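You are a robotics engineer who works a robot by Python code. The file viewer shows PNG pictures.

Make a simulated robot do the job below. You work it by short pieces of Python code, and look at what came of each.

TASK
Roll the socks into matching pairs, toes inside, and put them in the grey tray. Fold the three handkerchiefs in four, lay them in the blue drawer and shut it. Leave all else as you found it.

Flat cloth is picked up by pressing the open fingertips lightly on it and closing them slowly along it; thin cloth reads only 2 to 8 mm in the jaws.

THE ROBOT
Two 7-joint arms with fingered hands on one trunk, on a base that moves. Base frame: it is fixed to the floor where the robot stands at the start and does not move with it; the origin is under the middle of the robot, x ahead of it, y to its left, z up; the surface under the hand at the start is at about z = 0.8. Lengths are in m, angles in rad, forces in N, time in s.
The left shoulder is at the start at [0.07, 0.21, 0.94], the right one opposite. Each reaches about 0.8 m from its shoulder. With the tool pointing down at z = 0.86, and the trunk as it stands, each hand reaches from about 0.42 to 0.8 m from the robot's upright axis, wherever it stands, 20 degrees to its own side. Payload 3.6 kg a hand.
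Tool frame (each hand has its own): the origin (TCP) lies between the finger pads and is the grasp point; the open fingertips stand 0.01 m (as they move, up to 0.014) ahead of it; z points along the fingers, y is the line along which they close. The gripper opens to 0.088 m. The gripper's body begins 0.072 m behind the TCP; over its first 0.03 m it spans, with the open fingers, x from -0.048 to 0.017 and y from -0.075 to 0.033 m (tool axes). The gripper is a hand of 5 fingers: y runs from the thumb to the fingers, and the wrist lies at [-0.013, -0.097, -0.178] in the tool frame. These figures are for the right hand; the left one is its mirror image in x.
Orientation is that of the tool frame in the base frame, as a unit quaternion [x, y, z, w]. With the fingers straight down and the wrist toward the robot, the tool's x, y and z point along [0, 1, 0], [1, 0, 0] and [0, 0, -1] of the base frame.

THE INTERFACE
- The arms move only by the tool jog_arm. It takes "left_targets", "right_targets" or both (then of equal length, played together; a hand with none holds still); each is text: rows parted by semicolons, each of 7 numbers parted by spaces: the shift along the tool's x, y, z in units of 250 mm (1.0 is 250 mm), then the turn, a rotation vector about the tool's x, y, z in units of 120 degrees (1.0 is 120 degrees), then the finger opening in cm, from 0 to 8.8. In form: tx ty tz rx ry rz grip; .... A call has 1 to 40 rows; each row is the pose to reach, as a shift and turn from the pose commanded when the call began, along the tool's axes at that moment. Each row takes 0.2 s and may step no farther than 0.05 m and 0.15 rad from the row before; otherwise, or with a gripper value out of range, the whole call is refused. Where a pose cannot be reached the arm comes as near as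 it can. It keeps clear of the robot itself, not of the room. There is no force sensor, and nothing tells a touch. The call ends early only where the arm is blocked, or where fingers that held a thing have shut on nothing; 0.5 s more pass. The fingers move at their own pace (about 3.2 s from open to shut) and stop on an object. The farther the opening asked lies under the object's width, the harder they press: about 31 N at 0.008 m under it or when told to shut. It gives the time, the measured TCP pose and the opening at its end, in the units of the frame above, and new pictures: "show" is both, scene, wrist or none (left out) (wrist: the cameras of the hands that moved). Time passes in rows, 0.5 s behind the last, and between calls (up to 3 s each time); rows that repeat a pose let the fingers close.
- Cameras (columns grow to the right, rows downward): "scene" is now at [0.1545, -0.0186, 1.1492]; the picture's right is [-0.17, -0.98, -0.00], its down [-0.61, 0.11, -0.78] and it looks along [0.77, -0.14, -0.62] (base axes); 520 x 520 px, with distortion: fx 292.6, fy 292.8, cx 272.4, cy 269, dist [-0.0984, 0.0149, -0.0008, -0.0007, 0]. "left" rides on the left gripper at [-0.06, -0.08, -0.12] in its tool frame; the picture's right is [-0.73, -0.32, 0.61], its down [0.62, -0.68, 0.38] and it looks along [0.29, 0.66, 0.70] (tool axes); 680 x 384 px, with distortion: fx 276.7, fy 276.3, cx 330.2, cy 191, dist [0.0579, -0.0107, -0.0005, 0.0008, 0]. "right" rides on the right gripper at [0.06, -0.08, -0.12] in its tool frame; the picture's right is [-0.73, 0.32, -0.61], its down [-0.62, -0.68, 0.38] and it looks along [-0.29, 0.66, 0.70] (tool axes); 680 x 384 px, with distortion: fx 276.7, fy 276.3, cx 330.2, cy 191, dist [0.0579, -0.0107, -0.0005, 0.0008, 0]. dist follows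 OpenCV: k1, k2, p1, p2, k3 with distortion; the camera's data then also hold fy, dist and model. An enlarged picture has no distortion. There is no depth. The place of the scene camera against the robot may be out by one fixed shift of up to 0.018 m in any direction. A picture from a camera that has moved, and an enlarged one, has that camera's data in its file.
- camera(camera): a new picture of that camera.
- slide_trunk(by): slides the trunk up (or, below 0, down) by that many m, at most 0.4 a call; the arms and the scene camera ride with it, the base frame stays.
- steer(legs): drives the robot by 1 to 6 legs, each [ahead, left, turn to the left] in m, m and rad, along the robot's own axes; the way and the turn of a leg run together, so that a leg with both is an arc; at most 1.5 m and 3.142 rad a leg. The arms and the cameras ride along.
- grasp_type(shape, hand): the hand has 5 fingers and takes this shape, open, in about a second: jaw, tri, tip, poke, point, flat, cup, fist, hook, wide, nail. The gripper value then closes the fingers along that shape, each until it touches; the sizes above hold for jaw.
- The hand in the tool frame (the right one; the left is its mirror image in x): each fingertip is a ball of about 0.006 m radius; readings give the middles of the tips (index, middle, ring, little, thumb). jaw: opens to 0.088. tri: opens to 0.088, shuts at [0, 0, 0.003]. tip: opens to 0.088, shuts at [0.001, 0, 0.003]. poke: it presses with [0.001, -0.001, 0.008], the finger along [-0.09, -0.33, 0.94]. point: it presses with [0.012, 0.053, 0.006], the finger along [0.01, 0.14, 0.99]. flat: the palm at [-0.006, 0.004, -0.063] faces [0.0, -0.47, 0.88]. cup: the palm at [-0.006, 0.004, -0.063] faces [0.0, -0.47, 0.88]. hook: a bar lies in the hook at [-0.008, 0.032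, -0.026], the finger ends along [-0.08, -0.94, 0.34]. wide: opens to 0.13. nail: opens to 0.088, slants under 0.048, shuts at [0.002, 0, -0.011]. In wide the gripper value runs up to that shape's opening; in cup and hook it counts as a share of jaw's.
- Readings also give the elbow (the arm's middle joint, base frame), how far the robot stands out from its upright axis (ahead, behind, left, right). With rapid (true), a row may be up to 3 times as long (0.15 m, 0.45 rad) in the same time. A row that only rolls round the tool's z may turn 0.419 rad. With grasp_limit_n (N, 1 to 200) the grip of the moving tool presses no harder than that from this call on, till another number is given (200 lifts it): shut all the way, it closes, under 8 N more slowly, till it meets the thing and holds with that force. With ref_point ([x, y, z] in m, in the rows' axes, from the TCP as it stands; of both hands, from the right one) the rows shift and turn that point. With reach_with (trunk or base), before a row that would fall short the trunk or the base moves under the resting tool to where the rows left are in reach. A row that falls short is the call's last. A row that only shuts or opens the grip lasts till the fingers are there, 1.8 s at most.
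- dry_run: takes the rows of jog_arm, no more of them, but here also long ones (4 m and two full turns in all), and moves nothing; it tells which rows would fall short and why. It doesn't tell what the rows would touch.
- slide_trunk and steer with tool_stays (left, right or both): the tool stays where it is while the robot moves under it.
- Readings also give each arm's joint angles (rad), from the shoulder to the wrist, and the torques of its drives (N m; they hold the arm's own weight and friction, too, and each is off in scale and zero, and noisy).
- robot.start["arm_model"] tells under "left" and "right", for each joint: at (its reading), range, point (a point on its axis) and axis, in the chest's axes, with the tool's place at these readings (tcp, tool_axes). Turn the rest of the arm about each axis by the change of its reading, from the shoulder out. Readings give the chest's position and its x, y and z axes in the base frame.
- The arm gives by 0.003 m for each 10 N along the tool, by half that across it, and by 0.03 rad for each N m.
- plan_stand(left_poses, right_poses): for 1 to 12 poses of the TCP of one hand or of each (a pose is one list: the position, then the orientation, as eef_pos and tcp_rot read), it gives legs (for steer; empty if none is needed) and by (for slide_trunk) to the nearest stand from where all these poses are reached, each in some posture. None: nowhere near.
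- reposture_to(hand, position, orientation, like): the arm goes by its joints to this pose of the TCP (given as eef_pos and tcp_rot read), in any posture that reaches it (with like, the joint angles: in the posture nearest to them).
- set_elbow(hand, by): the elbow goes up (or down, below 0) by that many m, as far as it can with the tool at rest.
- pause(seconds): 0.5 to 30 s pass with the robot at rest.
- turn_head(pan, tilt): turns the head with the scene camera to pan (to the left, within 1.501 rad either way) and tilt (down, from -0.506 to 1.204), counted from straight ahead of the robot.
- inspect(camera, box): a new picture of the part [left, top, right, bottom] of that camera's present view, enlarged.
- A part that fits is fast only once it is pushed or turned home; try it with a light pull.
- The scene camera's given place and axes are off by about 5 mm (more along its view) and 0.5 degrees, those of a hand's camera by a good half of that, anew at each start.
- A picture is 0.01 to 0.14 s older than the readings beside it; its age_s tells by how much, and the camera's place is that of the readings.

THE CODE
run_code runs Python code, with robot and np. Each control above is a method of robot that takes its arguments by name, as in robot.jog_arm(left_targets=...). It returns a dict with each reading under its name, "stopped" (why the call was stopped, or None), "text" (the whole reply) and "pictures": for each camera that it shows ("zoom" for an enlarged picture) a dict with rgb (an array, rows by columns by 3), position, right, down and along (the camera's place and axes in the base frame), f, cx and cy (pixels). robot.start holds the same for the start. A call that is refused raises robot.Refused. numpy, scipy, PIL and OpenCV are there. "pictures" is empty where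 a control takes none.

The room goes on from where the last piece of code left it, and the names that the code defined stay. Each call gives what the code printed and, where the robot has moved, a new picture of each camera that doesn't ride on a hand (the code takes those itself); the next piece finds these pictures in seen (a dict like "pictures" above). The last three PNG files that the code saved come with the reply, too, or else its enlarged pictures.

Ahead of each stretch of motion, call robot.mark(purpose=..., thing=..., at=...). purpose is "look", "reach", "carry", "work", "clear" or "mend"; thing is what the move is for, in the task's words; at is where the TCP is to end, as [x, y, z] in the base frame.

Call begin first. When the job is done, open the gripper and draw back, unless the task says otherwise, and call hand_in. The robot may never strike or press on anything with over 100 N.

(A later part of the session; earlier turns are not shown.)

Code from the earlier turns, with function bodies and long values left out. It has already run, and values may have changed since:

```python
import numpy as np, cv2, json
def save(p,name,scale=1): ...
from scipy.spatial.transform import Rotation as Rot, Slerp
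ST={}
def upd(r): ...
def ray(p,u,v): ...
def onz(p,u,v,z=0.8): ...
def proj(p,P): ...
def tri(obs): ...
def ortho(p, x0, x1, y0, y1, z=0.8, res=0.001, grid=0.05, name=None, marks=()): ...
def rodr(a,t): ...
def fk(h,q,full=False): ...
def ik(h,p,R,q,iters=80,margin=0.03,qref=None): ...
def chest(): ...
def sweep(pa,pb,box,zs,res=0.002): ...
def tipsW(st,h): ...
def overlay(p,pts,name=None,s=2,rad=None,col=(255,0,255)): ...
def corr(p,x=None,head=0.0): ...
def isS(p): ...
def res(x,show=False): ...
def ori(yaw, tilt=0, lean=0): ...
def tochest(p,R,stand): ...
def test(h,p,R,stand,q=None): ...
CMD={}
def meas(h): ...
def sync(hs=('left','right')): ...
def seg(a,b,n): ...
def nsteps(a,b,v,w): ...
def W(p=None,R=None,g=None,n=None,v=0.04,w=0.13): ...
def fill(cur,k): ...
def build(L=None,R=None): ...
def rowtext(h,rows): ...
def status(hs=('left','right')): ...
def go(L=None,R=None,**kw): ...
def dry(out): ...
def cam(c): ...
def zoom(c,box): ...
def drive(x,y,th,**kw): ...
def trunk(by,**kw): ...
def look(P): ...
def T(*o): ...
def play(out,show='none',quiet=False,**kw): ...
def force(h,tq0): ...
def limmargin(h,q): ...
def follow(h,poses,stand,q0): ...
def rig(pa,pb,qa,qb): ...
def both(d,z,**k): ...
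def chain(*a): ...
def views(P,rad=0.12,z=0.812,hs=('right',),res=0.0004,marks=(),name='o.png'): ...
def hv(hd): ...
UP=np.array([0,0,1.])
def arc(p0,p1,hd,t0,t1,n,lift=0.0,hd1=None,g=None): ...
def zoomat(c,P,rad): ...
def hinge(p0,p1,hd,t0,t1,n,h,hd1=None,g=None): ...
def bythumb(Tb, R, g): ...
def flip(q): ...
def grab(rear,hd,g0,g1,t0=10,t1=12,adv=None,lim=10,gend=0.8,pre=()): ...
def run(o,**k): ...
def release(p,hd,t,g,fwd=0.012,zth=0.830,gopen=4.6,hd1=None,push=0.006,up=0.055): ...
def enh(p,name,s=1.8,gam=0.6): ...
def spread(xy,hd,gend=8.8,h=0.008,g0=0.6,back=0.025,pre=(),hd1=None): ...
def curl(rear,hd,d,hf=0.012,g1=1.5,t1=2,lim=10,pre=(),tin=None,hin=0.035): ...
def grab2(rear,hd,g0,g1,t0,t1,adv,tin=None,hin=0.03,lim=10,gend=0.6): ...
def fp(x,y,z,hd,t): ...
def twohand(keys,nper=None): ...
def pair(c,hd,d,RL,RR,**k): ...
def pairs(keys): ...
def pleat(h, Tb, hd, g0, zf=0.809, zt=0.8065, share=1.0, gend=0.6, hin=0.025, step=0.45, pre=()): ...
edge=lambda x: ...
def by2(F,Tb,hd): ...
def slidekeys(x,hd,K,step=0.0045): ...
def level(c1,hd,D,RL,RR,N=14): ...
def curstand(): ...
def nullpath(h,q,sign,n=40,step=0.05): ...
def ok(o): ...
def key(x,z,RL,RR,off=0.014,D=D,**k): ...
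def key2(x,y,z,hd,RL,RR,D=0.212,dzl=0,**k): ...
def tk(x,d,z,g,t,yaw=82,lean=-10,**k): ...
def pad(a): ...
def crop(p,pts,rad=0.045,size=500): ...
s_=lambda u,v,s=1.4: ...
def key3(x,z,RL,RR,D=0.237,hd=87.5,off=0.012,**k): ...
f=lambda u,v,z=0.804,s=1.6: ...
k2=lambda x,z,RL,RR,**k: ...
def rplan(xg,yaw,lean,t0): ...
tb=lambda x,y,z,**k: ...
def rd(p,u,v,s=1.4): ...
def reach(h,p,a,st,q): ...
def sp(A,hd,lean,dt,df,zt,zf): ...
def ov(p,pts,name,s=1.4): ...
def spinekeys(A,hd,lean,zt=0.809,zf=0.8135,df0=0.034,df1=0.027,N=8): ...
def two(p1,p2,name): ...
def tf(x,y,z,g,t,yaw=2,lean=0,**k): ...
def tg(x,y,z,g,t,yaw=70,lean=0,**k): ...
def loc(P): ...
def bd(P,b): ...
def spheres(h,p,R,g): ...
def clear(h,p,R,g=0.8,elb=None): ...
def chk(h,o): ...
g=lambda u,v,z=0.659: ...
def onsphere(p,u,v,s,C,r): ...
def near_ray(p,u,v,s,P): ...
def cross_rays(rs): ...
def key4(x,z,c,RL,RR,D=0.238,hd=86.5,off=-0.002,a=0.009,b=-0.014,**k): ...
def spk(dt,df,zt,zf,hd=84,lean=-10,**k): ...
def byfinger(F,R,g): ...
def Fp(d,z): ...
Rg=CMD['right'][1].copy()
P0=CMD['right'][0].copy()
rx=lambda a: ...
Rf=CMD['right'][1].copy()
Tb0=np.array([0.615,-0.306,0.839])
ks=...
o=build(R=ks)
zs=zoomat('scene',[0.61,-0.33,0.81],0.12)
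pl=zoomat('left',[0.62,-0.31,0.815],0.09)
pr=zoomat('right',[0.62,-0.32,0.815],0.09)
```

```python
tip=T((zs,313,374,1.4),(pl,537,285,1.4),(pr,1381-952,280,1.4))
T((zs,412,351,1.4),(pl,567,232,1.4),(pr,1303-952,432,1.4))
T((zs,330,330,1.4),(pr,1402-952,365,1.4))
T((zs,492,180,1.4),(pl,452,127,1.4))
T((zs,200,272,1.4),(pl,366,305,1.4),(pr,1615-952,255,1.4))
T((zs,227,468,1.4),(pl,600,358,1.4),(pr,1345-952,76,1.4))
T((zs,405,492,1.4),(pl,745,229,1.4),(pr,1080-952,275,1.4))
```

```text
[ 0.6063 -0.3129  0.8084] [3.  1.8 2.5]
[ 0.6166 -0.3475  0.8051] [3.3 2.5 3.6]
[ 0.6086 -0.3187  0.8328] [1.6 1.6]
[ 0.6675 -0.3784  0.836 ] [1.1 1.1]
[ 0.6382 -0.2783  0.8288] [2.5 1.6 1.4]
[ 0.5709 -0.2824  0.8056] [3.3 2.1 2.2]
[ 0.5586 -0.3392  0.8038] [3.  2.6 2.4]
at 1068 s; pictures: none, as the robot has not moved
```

```python
k=dict(yaw=38,lean=-8)
ks=[tg(0.595,-0.315,0.862,6.0,5,yaw=60,lean=-10,v=0.02),tg(0.586,-0.333,0.835,6.5,33,**k,v=0.015),tg(0.590,-0.332,0.8165,6.5,35,**k,v=0.007),tg(0.612,-0.322,0.8165,6.5,35,**k,v=0.007),tg(0.636,-0.309,0.824,6.5,35,**k,v=0.008),tg(0.665,-0.293,0.826,6.5,33,**k,v=0.01),tg(0.70,-0.275,0.824,6.5,30,**k,v=0.012),tg(0.715,-0.275,0.86,6.5,30,**k,v=0.015)]
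robot.mark(purpose='mend',thing='black handkerchief',at=ks[-2]['p'].tolist())
o=build(R=ks); chk('right',o); print(len(o['right'])); run(o,grasp_limit_n=12)
zs=zoomat('scene',[0.61,-0.33,0.81],0.12); pl=zoomat('left',[0.62,-0.31,0.815],0.09); pr=cam('right'); two(pl,pr,'a.png'); enh(zs,'b.png',1.4,0.7)
```

```text
ik 0 qend [ 1.23  0.2  -1.41  1.18  0.5  -0.49  0.68] clear [((41, 'thbase', 'table'), 13), ((41, 'thbase', 'table'), 14)]
33
right p [ 0.7415 -0.2528  0.8808] err mm [ 0.8  1.8 -0.4] 0.3deg w 0.0655 q [ 1.22  0.22 -1.38  1.21  0.48 -0.5   0.66] elb [0.392, -0.561, 1.004]
at 1075 s; pictures: scene, a.png, b.png
```

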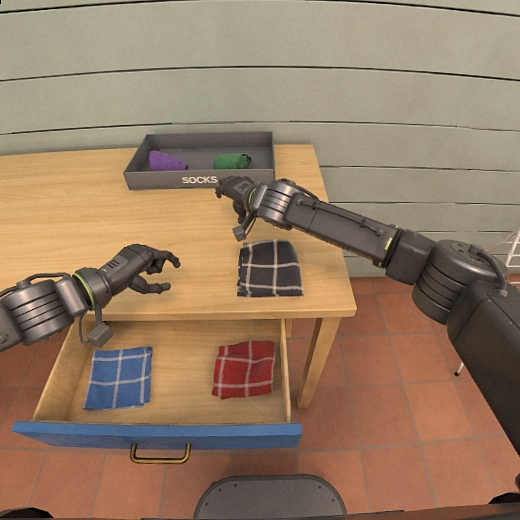

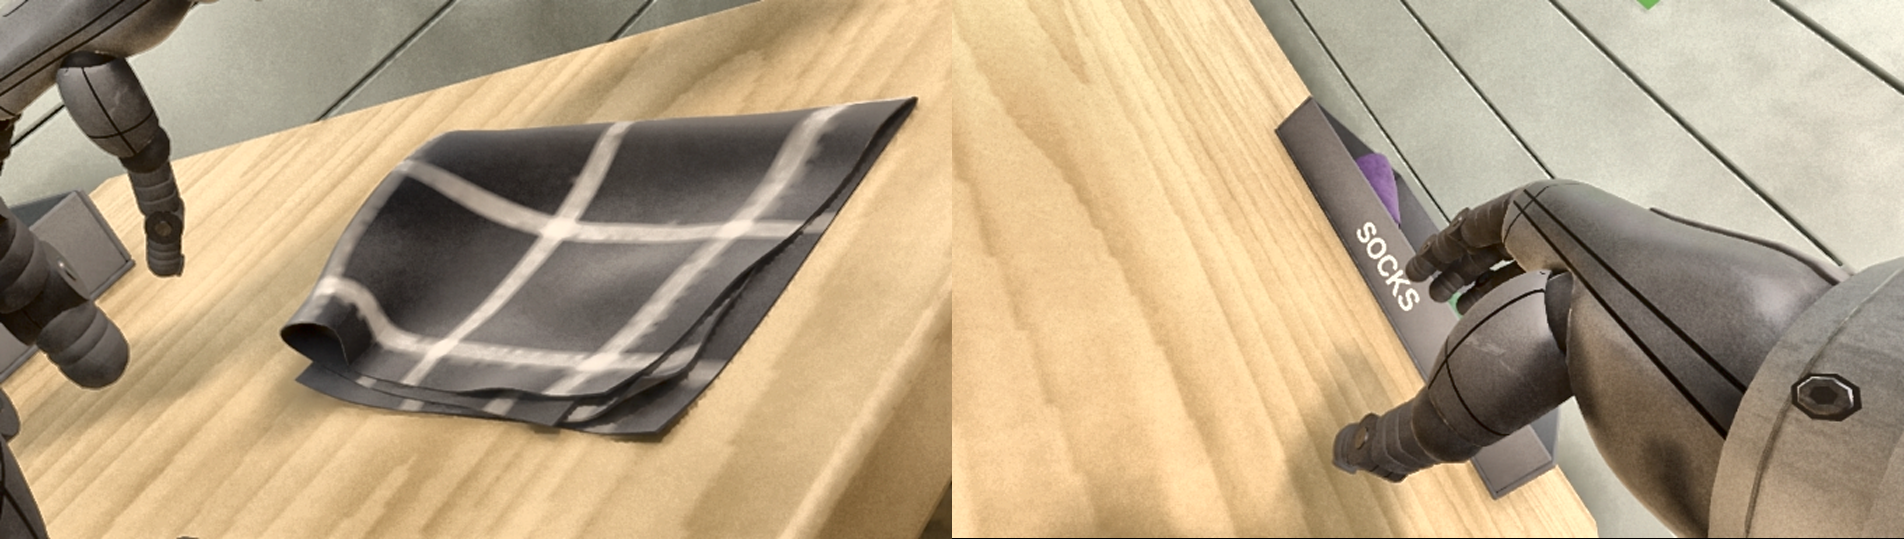

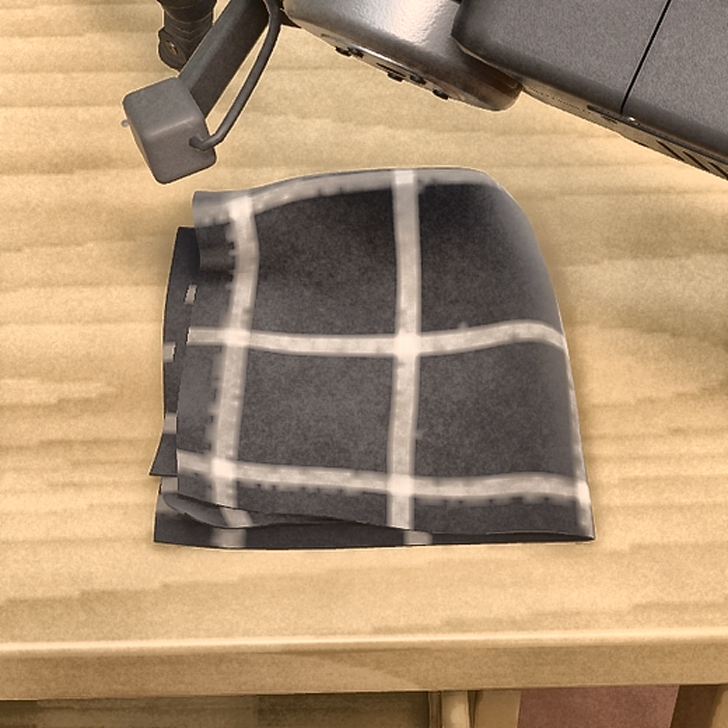

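```python
def spA(A,z,hd=80,lean=-8,dz=0,**k):
    p,R,g=sp(A,hd,lean,-0.030,0.034,z+0.0003,z); return W(p,R,g,**k)
A0=(0.604,-0.33); A1=(0.604,-0.466)
ks=[spA((0.635,-0.32),0.868,v=0.03),spA(A0,0.825,v=0.015),spA(A0,0.8088,v=0.005),W(n=1),spA((0.604,-0.34),0.8088,v=0.005),spA((0.604,-0.456),0.8088,v=0.011),spA(A1,0.8088,v=0.005)]
robot.mark(purpose='work',thing='black handkerchief',at=ks[-1]['p'].tolist())
o=build(R=ks); chk('right',o); print(len(o['right']))
o1=build(R=ks[:4]+[spA((0.604,-0.34),0.8088,v=0.005),spA((0.604,-0.385),0.8088,v=0.011)])
run(o1,grasp_limit_n=12); print(tipsW(ST,'right'))
zs=zoomat('scene',[0.61,-0.38,0.81],0.13); pl=zoomat('left',[0.62,-0.38,0.815],0.1); two(zs,pl,'a.png')
```

```text
ik 0 qend [ 1.39  0.74 -1.67  1.45  1.92 -0.81 -1.01] clear [((37, 'knuck', 'table'), 14), ((37, 'knuck', 'table'), 15)]
31
right p [ 0.6045 -0.3816  0.8122] err mm [0.5 1.4 0.8] 0.3deg w 0.0514 q [ 1.43  0.59 -1.72  1.48  1.8  -0.74 -0.78] elb [0.364, -0.667, 1.062]
[[ 0.605  -0.3506  0.8086]
 [ 0.6188 -0.3513  0.8105]
 [ 0.6321 -0.3543  0.8157]
 [ 0.6444 -0.3546  0.8272]
 [ 0.5995 -0.4129  0.8098]]
at 1080 s; pictures: scene, a.png
```

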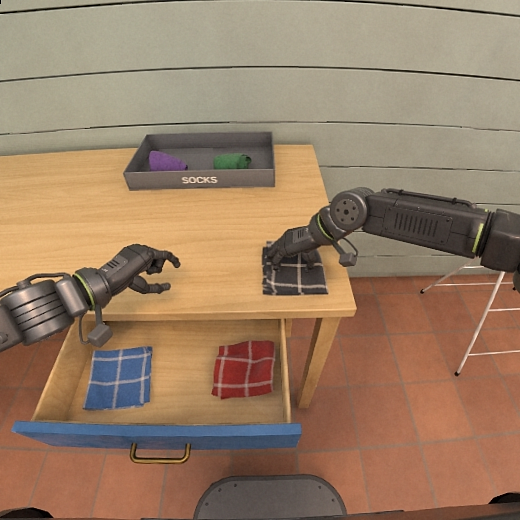

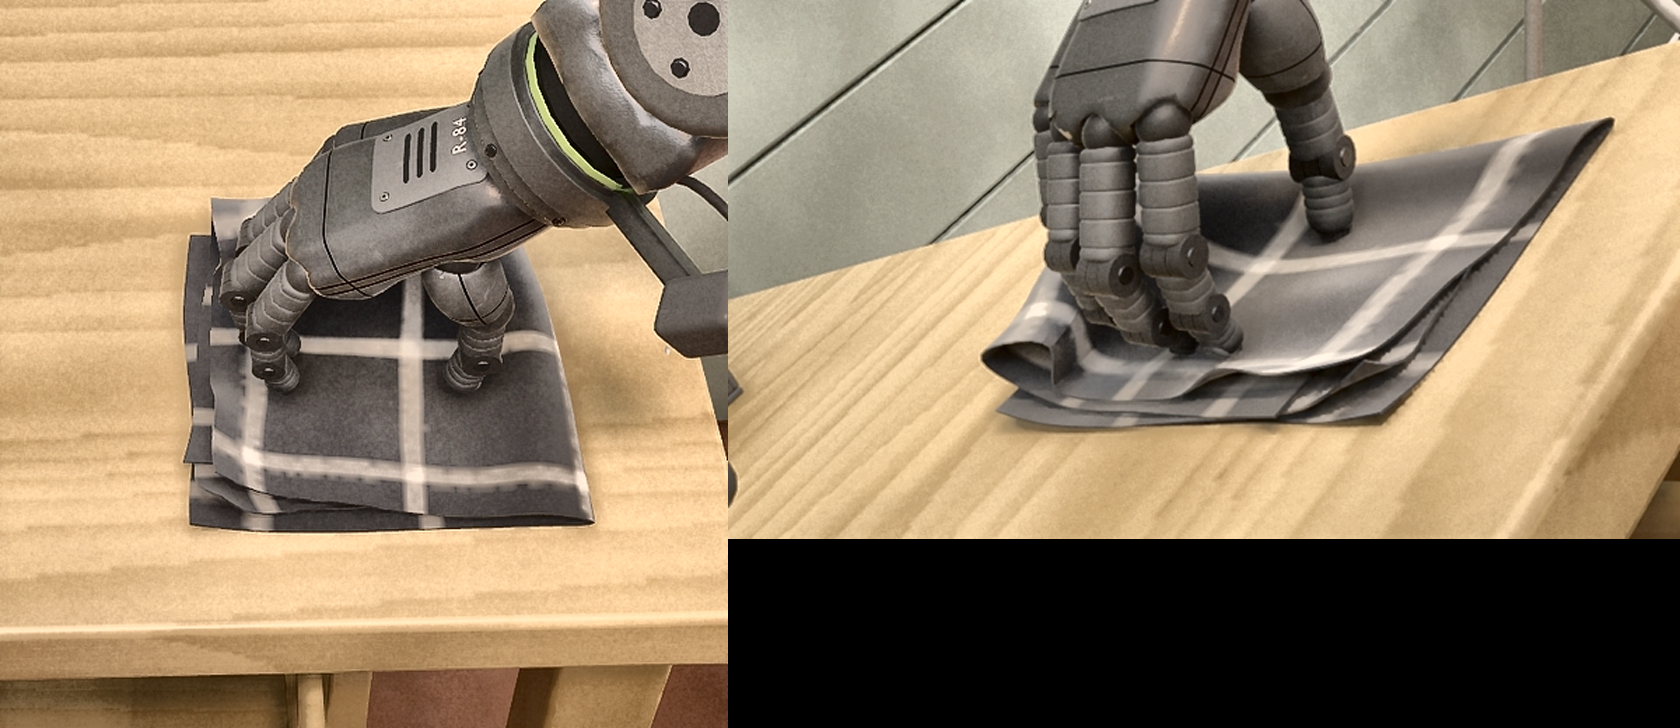

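```python
robot.mark(purpose='work',thing='black handkerchief',at=[0.604,-0.466,0.812])
ks=[spA((0.603,-0.458),0.8088,v=0.011),spA((0.603,-0.469),0.8088,v=0.005),spA((0.603,-0.47),0.83,v=0.008)]
o=build(R=ks); run(o,grasp_limit_n=12)
zs=zoomat('scene',[0.61,-0.47,0.81],0.12); pr=zoomat('right',[0.61,-0.5,0.81],0.1); two(zs,pr,'a.png')
ortho(zs,0.48,0.75,-0.6,-0.3,z=0.808,res=0.0005,name='c.png')
```

```text
right p [ 0.6035 -0.4671  0.8323] err mm [ 0.5  0.9 -0.3] 0.2deg w 0.0536 q [ 1.42  0.78 -1.64  1.49  1.92 -0.86 -0.98] elb [0.329, -0.713, 1.068]
at 1084 s; pictures: scene, a.png, c.png
```

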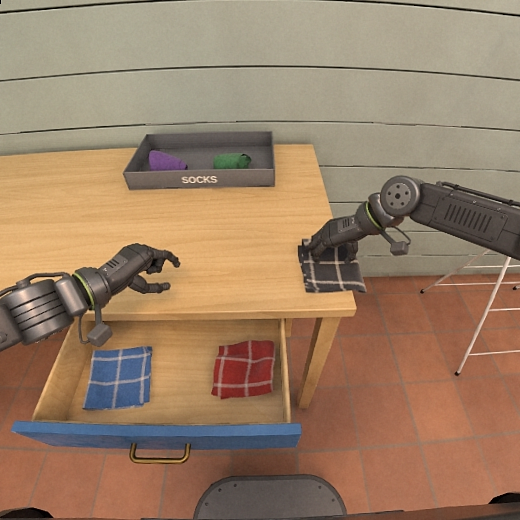

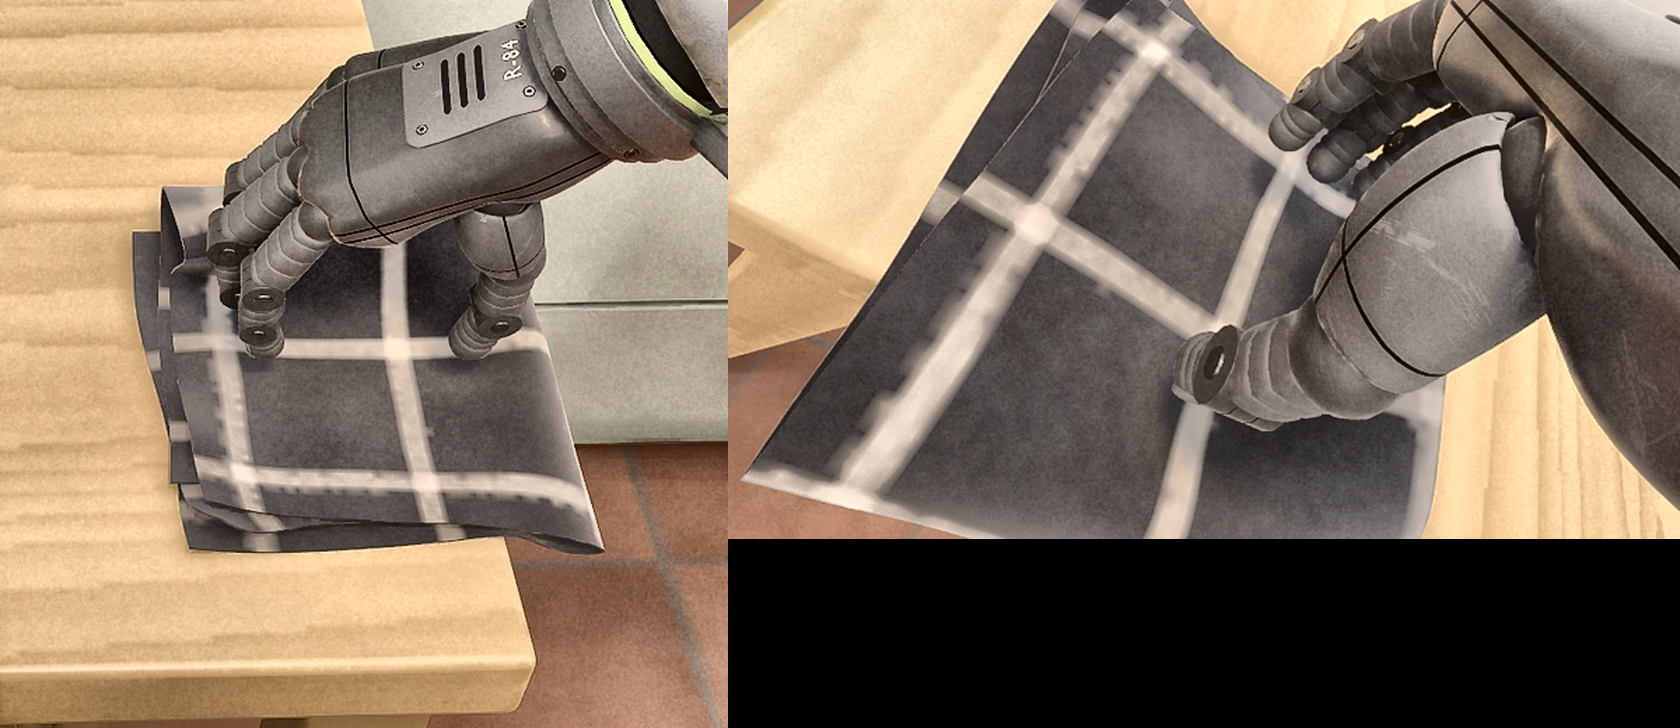

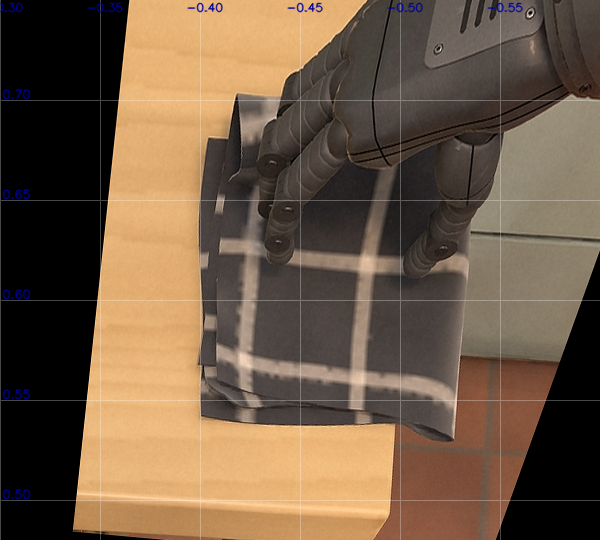

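```python
k=dict(yaw=84,lean=-11)
ks=[tk(0.603,-0.035,0.835,5.4,10,yaw=82,lean=-9,v=0.02),tk(0.603,-0.058,0.805,5.6,32,**k,v=0.02),tk(0.604,-0.05,0.773,5.6,46,**k,v=0.015),tk(0.605,-0.028,0.768,5.6,48,**k,v=0.01),tk(0.605,-0.011,0.769,5.6,48,**k,v=0.008)]
robot.mark(purpose='reach',thing='black handkerchief',at=ks[-1]['p'].tolist())
o=build(R=ks); chk('right',o); run(o,grasp_limit_n=12); print(tipsW(ST,'right'))
pl=zoomat('scene',[0.6,-0.49,0.805],0.1); pr=zoomat('right',[0.6,-0.51,0.80],0.07); two(pl,pr,'a.png')
```

```text
ik 0 qend [ 0.86  0.69 -1.13  0.94  2.79 -1.18 -2.03] clear [((36, 'thbase', 'table'), 12), ((38, 'knuck', 'table'), 9)]
right p [ 0.6076 -0.4929  0.7954] err mm [ 0.7  0.5 -0.6] 0.3deg w 0.0573 q [ 0.76  0.65 -0.87  0.95  2.57 -1.23 -1.94] elb [0.285, -0.684, 0.932]
[[ 0.6061 -0.4669  0.8167]
 [ 0.619  -0.4707  0.8201]
 [ 0.6329 -0.4756  0.8241]
 [ 0.6421 -0.4856  0.8325]
 [ 0.6063 -0.5142  0.7681]]
at 1087 s; pictures: scene, a.png
```

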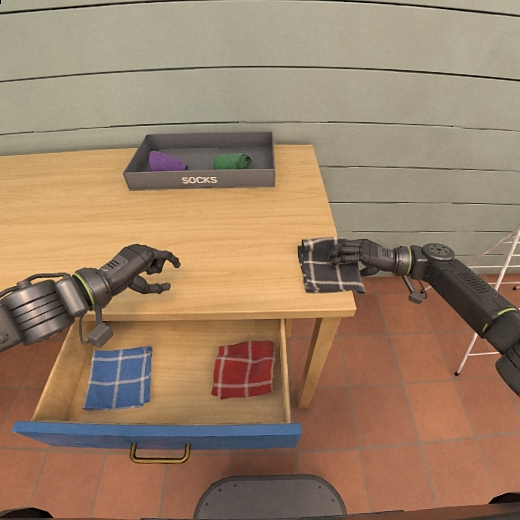

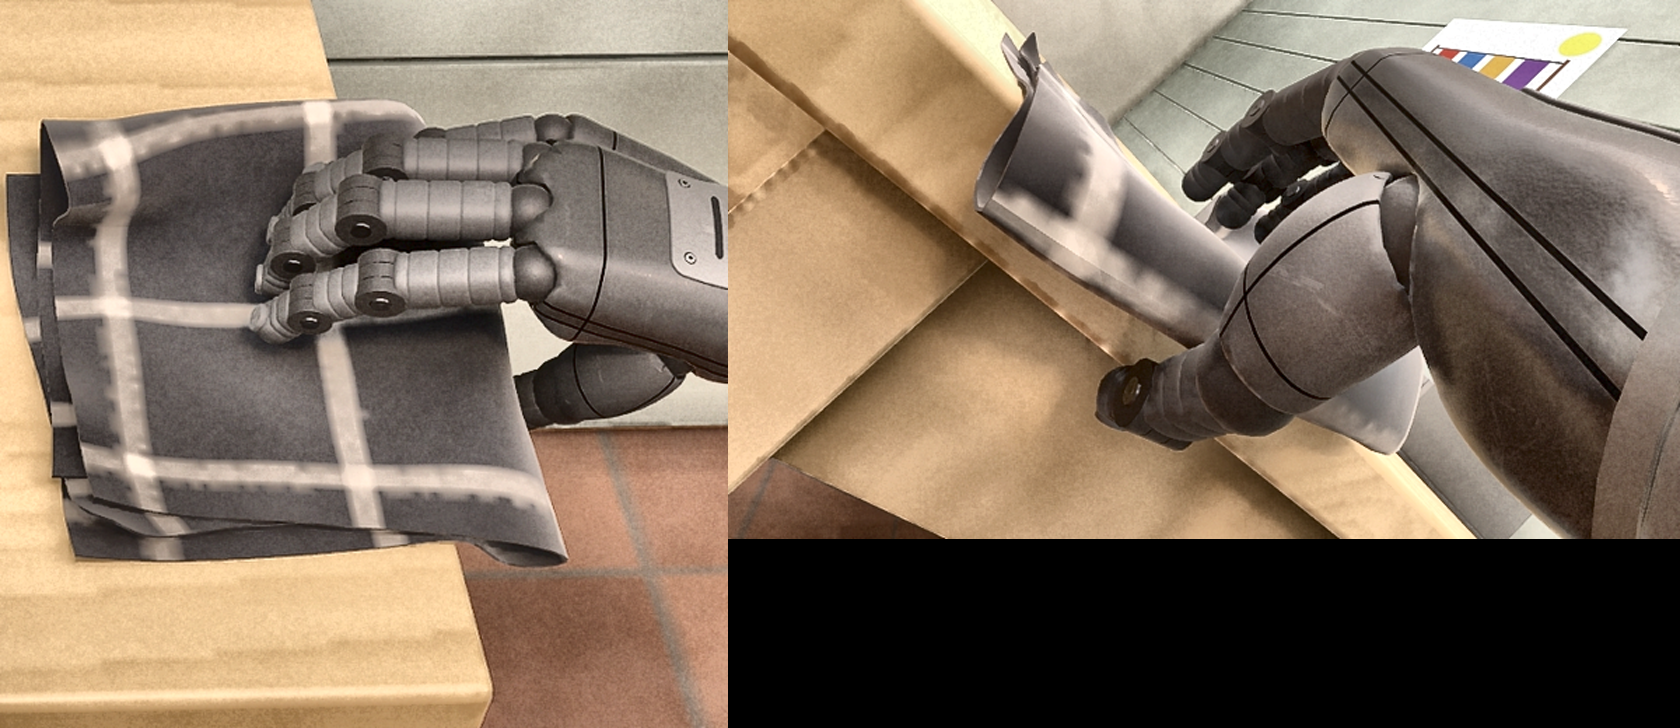

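```python
k=dict(yaw=84,lean=-11)
ks=[tk(0.605,-0.0108,0.785,4.2,50,**k,v=0.006),tk(0.605,-0.0105,0.80,2.8,52,**k,v=0.006),tk(0.605,-0.009,0.810,1.7,53,**k,v=0.006),tk(0.605,-0.005,0.8125,0.0,53,**k,n=4),W(n=2)]
robot.mark(purpose='reach',thing='black handkerchief',at=ks[-2]['p'].tolist())
o=build(R=ks); run(o,grasp_limit_n=12); print(tipsW(ST,'right'))
pl=zoomat('scene',[0.6,-0.49,0.805],0.1); pr=zoomat('right',[0.6,-0.51,0.815],0.06); two(pl,pr,'a.png')
```

```text
right p [ 0.6062 -0.5059  0.8189] err mm [1.3 0.6 0. ] 0.3deg w 0.003 q [ 0.74  0.67 -0.81  0.94  2.62 -1.29 -1.93] elb [0.282, -0.688, 0.933]
[[ 0.6025 -0.4974  0.8215]
 [ 0.6168 -0.5029  0.8227]
 [ 0.6287 -0.509   0.8229]
 [ 0.6382 -0.5213  0.8309]
 [ 0.6049 -0.5088  0.8131]]
at 1090 s; pictures: scene, a.png
```

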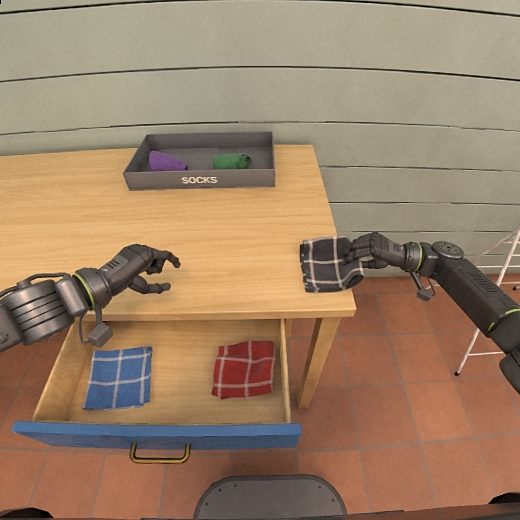

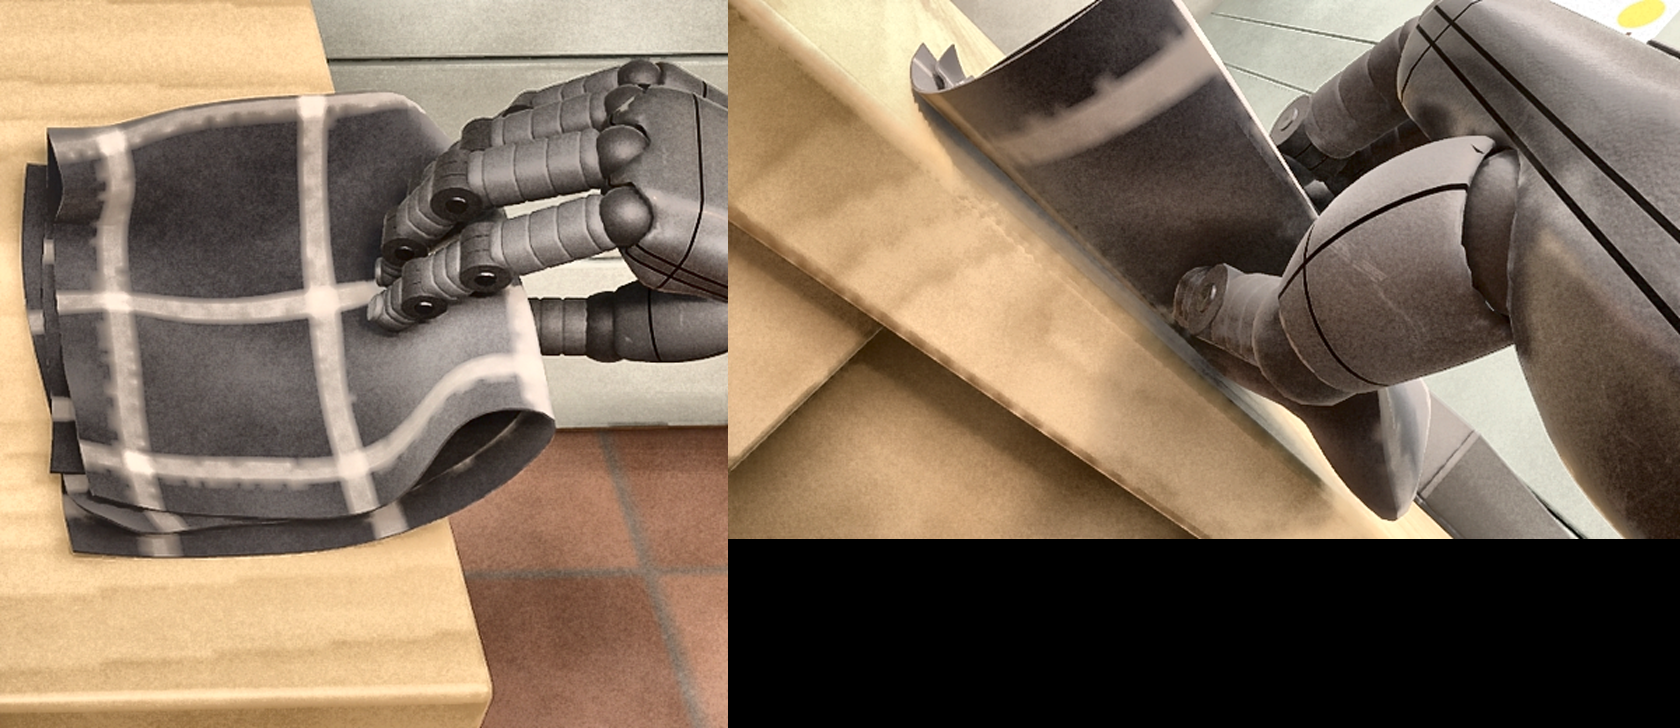

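```python
robot.mark(purpose='carry',thing='black handkerchief',at=[0.56,-0.42,0.95])
Rk=[W(np.array([0.605,-0.499,0.845]),ori(84,47,-11),v=0.01),W(np.array([0.604,-0.478,0.88]),ori(83,36,-10),v=0.013),W(np.array([0.60,-0.45,0.915]),ori(82,26,-8),v=0.015),W(np.array([0.585,-0.425,0.95]),ori(80,18,-5),v=0.015)]
Lk=[W(np.array([0.525,-0.12,0.91]),v=0.03),W(np.array([0.515,-0.07,0.925]),v=0.03),W(np.array([0.505,-0.02,0.935]),v=0.03),W(np.array([0.50,0.01,0.94]),ori(-45,32,-10),v=0.03)]
o=build(L=Lk,R=Rk); run(o,grasp_limit_n=12)
P=np.array(ST['right_eef_pos'])
pl=zoomat('scene',P-0.05*UP,0.11); pr=cam('right'); two(pl,pr,'a.png'); enh(zoomat('left',P-0.05*UP,0.11),'b.png',1.3,0.6)
```

```text
left p [0.5004 0.0107 0.9398] err mm [ 0.4  0.7 -0.2] 0.3deg w 0.0296 q [-0.4   1.06  0.55  1.99  2.06 -0.95 -0.76] elb [0.122, 0.192, 0.969]
right p [ 0.5854 -0.4242  0.9501] err mm [0.4 0.8 0.1] 0.2deg w 0.0022 q [ 1.24  0.83 -1.14  1.63  1.98 -1.   -0.88] elb [0.312, -0.725, 1.043]
at 1095 s; pictures: scene, a.png, b.png
```

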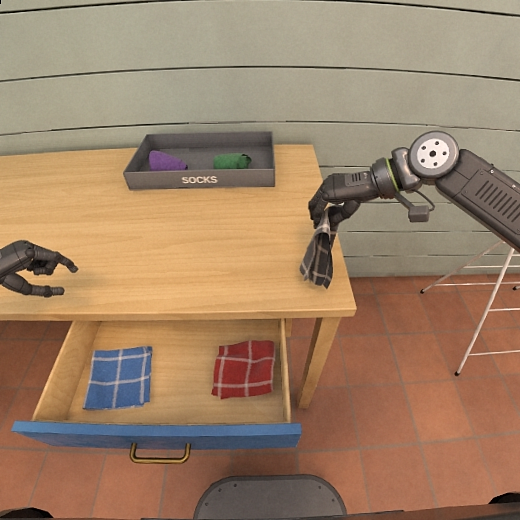

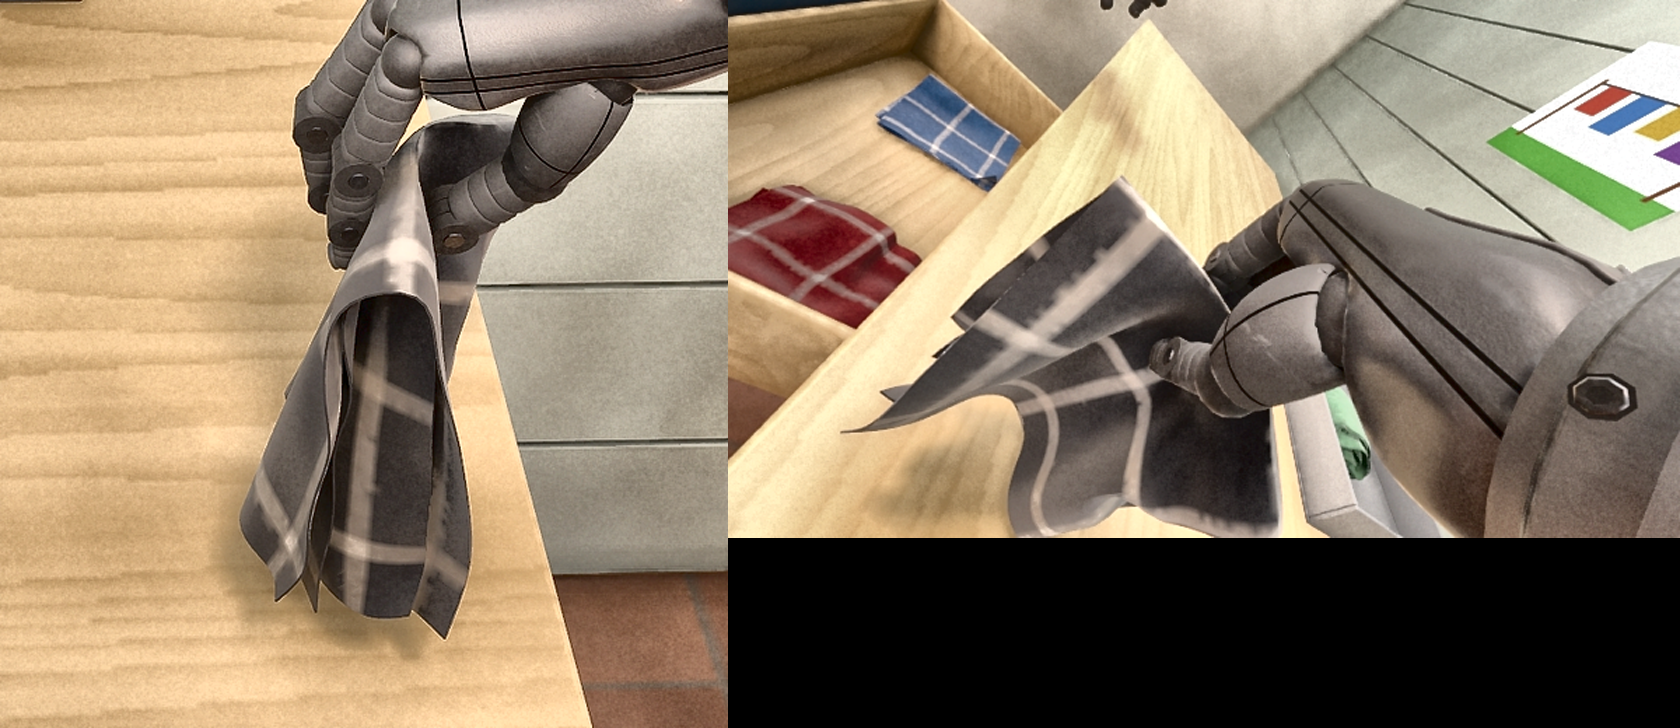

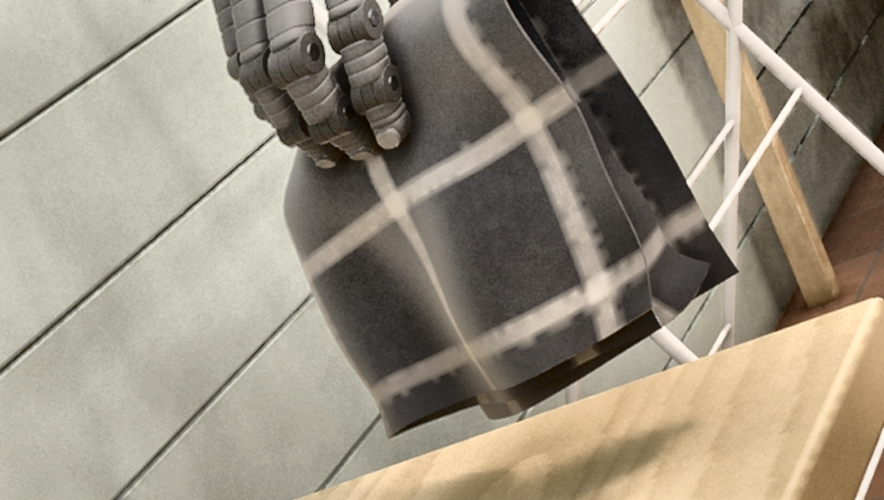

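```python
zs=zoomat('scene',[0.43,-0.11,0.66],0.27); ortho(zs,0.30,0.62,-0.38,0.16,z=0.662,res=0.0006,name='c.png')
def laykeys(x=0.44,y0=-0.045,y1=-0.158):
    R0=ori(82,22,0); R1=ori(82,26,2); R2=ori(82,24,3)
    hx=lambda y:x+0.057*(y+0.1)
    return [W(np.array([0.52,-0.30,0.95]),ori(80,18,-4),v=0.03),W(np.array([0.455,-0.17,0.935]),R0,v=0.03),W(np.array([0.435,-0.08,0.88]),R0,v=0.025),W(np.array([0.437,y0,0.82]),R1,v=0.018),W(np.array([hx(y0),y0-0.003,0.785]),R1,v=0.012),
      W(np.array([hx(y0),y0-0.02,0.762]),R1,v=0.01),W(np.array([hx(-0.09),y0+(y1-y0)*0.45,0.74]),R1,v=0.012),W(np.array([hx(-0.12),y0+(y1-y0)*0.75,0.708]),R2,v=0.012),W(np.array([hx(y1),y1,0.68]),R2,v=0.01)]
o=build(R=laykeys()); chk('right',o)
Q,E=follow('right',[(r[0],r[1]) for r in o['right']],curstand(),ST['right_joint angles']); print(np.round(Q[::5],2))
print([clear('right',r[0],r[1],r[2])[0] for r in o['right'][::4]])
```

```text
ik 0 qend [ 0.92  0.25 -1.73  1.45  1.73 -0.23 -0.8 ] clear [((3, 'wrist', 'wallR'), 36), ((13, 'wrist', 'wallR'), 35)]
[[ 1.25  0.8  -1.18  1.69  1.93 -0.95 -0.79]
 [ 1.31  0.62 -1.33  1.93  1.59 -0.76 -0.29]
 [ 1.27  0.32 -1.43  1.91  1.25 -0.67  0.08]
 [ 1.15  0.08 -1.51  1.7   1.03 -0.6   0.16]
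 [ 1.06  0.   -1.62  1.47  1.12 -0.38 -0.03]
 [ 1.03  0.06 -1.69  1.45  1.22 -0.28 -0.16]
 [ 1.05  0.15 -1.79  1.48  1.38 -0.19 -0.31]
 [ 0.95  0.24 -1.76  1.46  1.7  -0.21 -0.73]]
[(171, 'thbase', 'table'), (171, 'thbase', 'table'), (165, 'thbase', 'table'), (144, 'little', 'table'), (98, 'little', 'table'), (51, 'little', 'table'), (31, 'little', 'table'), (30, 'little', 'table'), (27, 'wrist', 'table'), (3, 'wrist', 'wallR')]
at 1095 s; pictures: c.png
```

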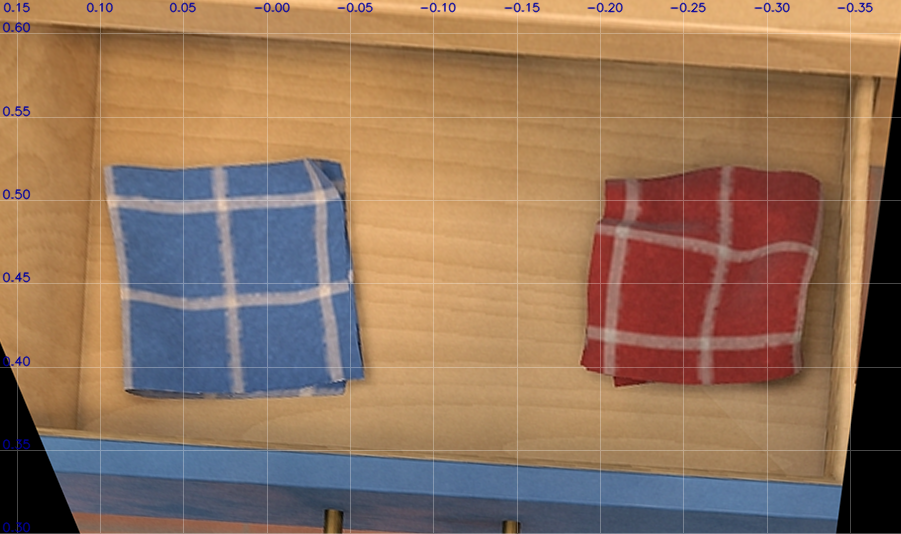

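```python
R0=ori(82,22,0); R1=ori(83,26,2); R2=ori(83,20,3); R3=ori(83,15,3)
Rk=[W(np.array([0.51,-0.30,0.955]),ori(80,18,-4),v=0.028),W(np.array([0.45,-0.16,0.945]),R0,v=0.028),W(np.array([0.428,-0.06,0.90]),R0,v=0.022),W(np.array([0.426,-0.015,0.84]),R1,v=0.016),W(np.array([0.428,-0.008,0.795]),R1,v=0.012)]
Rk2=[W(np.array([0.43,-0.014,0.775]),R1,v=0.008),W(np.array([0.432,-0.038,0.758]),R1,v=0.01),W(np.array([0.434,-0.072,0.743]),R1,v=0.011),W(np.array([0.435,-0.11,0.721]),R2,v=0.011),W(np.array([0.435,-0.138,0.70]),R3,v=0.011),W(np.array([0.435,-0.157,0.681]),R3,v=0.008)]
o=build(R=Rk+Rk2); chk('right',o)
Lk=[W(np.array([0.50,0.07,0.94]),v=0.028),W(np.array([0.48,0.14,0.93]),ori(-42,32,-10),v=0.028)]
o=build(L=Lk,R=Rk); chk('left',o)
robot.mark(purpose='carry',thing='black handkerchief',at=[0.435,-0.157,0.681])
run(o,grasp_limit_n=12)
P=np.array(ST['right_eef_pos'])
pl=zoomat('scene',P-0.07*UP,0.13); pr=zoomat('left',P-0.07*UP,0.13); two(pl,pr,'a.png')
```

```text
ik 0 qend [ 1.07  0.18 -1.87  1.47  1.39 -0.28 -0.3 ] clear [((24, 'wrist', 'table'), 48), ((26, 'wrist', 'table'), 47)]
ik 0 qend [-0.43  1.01  0.77  1.62  2.16 -1.29 -1.01] clear [((161, 'thbase', 'table'), 0), ((161, 'thbase', 'table'), 1)]
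left p [0.4807 0.1405 0.9293] err mm [ 0.7  0.5 -0.7] 0.1deg w 0.0296 q [-0.48  1.04  0.77  1.64  2.21 -1.25 -1.03] elb [0.106, 0.193, 0.973]
right p [ 0.4284 -0.0072  0.7946] err mm [ 0.4  0.8 -0.4] 0.4deg w 0.0022 q [ 1.04 -0.11 -1.62  1.39  1.09 -0.39 -0.  ] elb [0.37, -0.459, 0.952]
at 1102 s; pictures: scene, a.png
```

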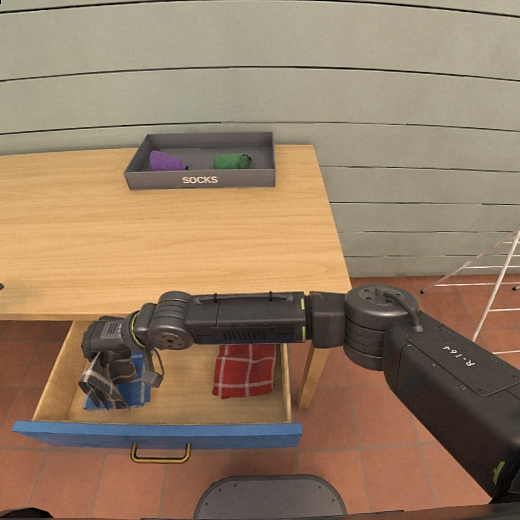

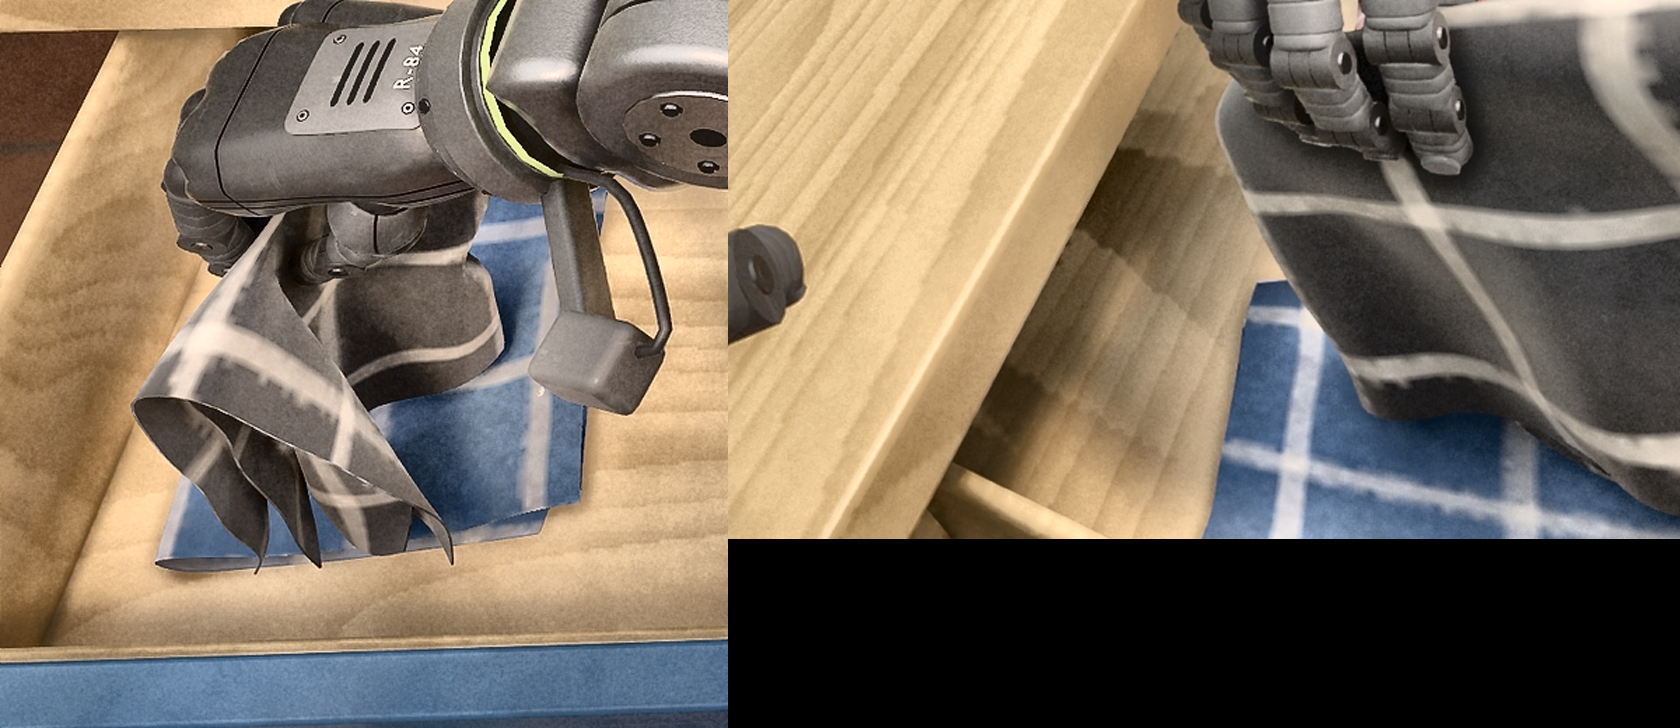

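```python
robot.mark(purpose='carry',thing='black handkerchief',at=[0.435,-0.157,0.681])
o=build(R=Rk2); run(o,grasp_limit_n=12)
P=np.array(ST['right_eef_pos'])
pl=zoomat('scene',[0.44,-0.09,0.67],0.15); pr=zoomat('left',[0.44,-0.09,0.67],0.13); two(pl,pr,'a.png'); enh(cam('right'),'b.png',1.6,0.6)
```

```text
right p [ 0.4355 -0.1563  0.6806] err mm [ 0.5  0.7 -0.4] 0.2deg w 0.0015 q [ 0.99  0.22 -1.76  1.49  1.35 -0.36 -0.35] elb [0.357, -0.559, 0.934]
at 1107 s; pictures: scene, a.png, b.png
```

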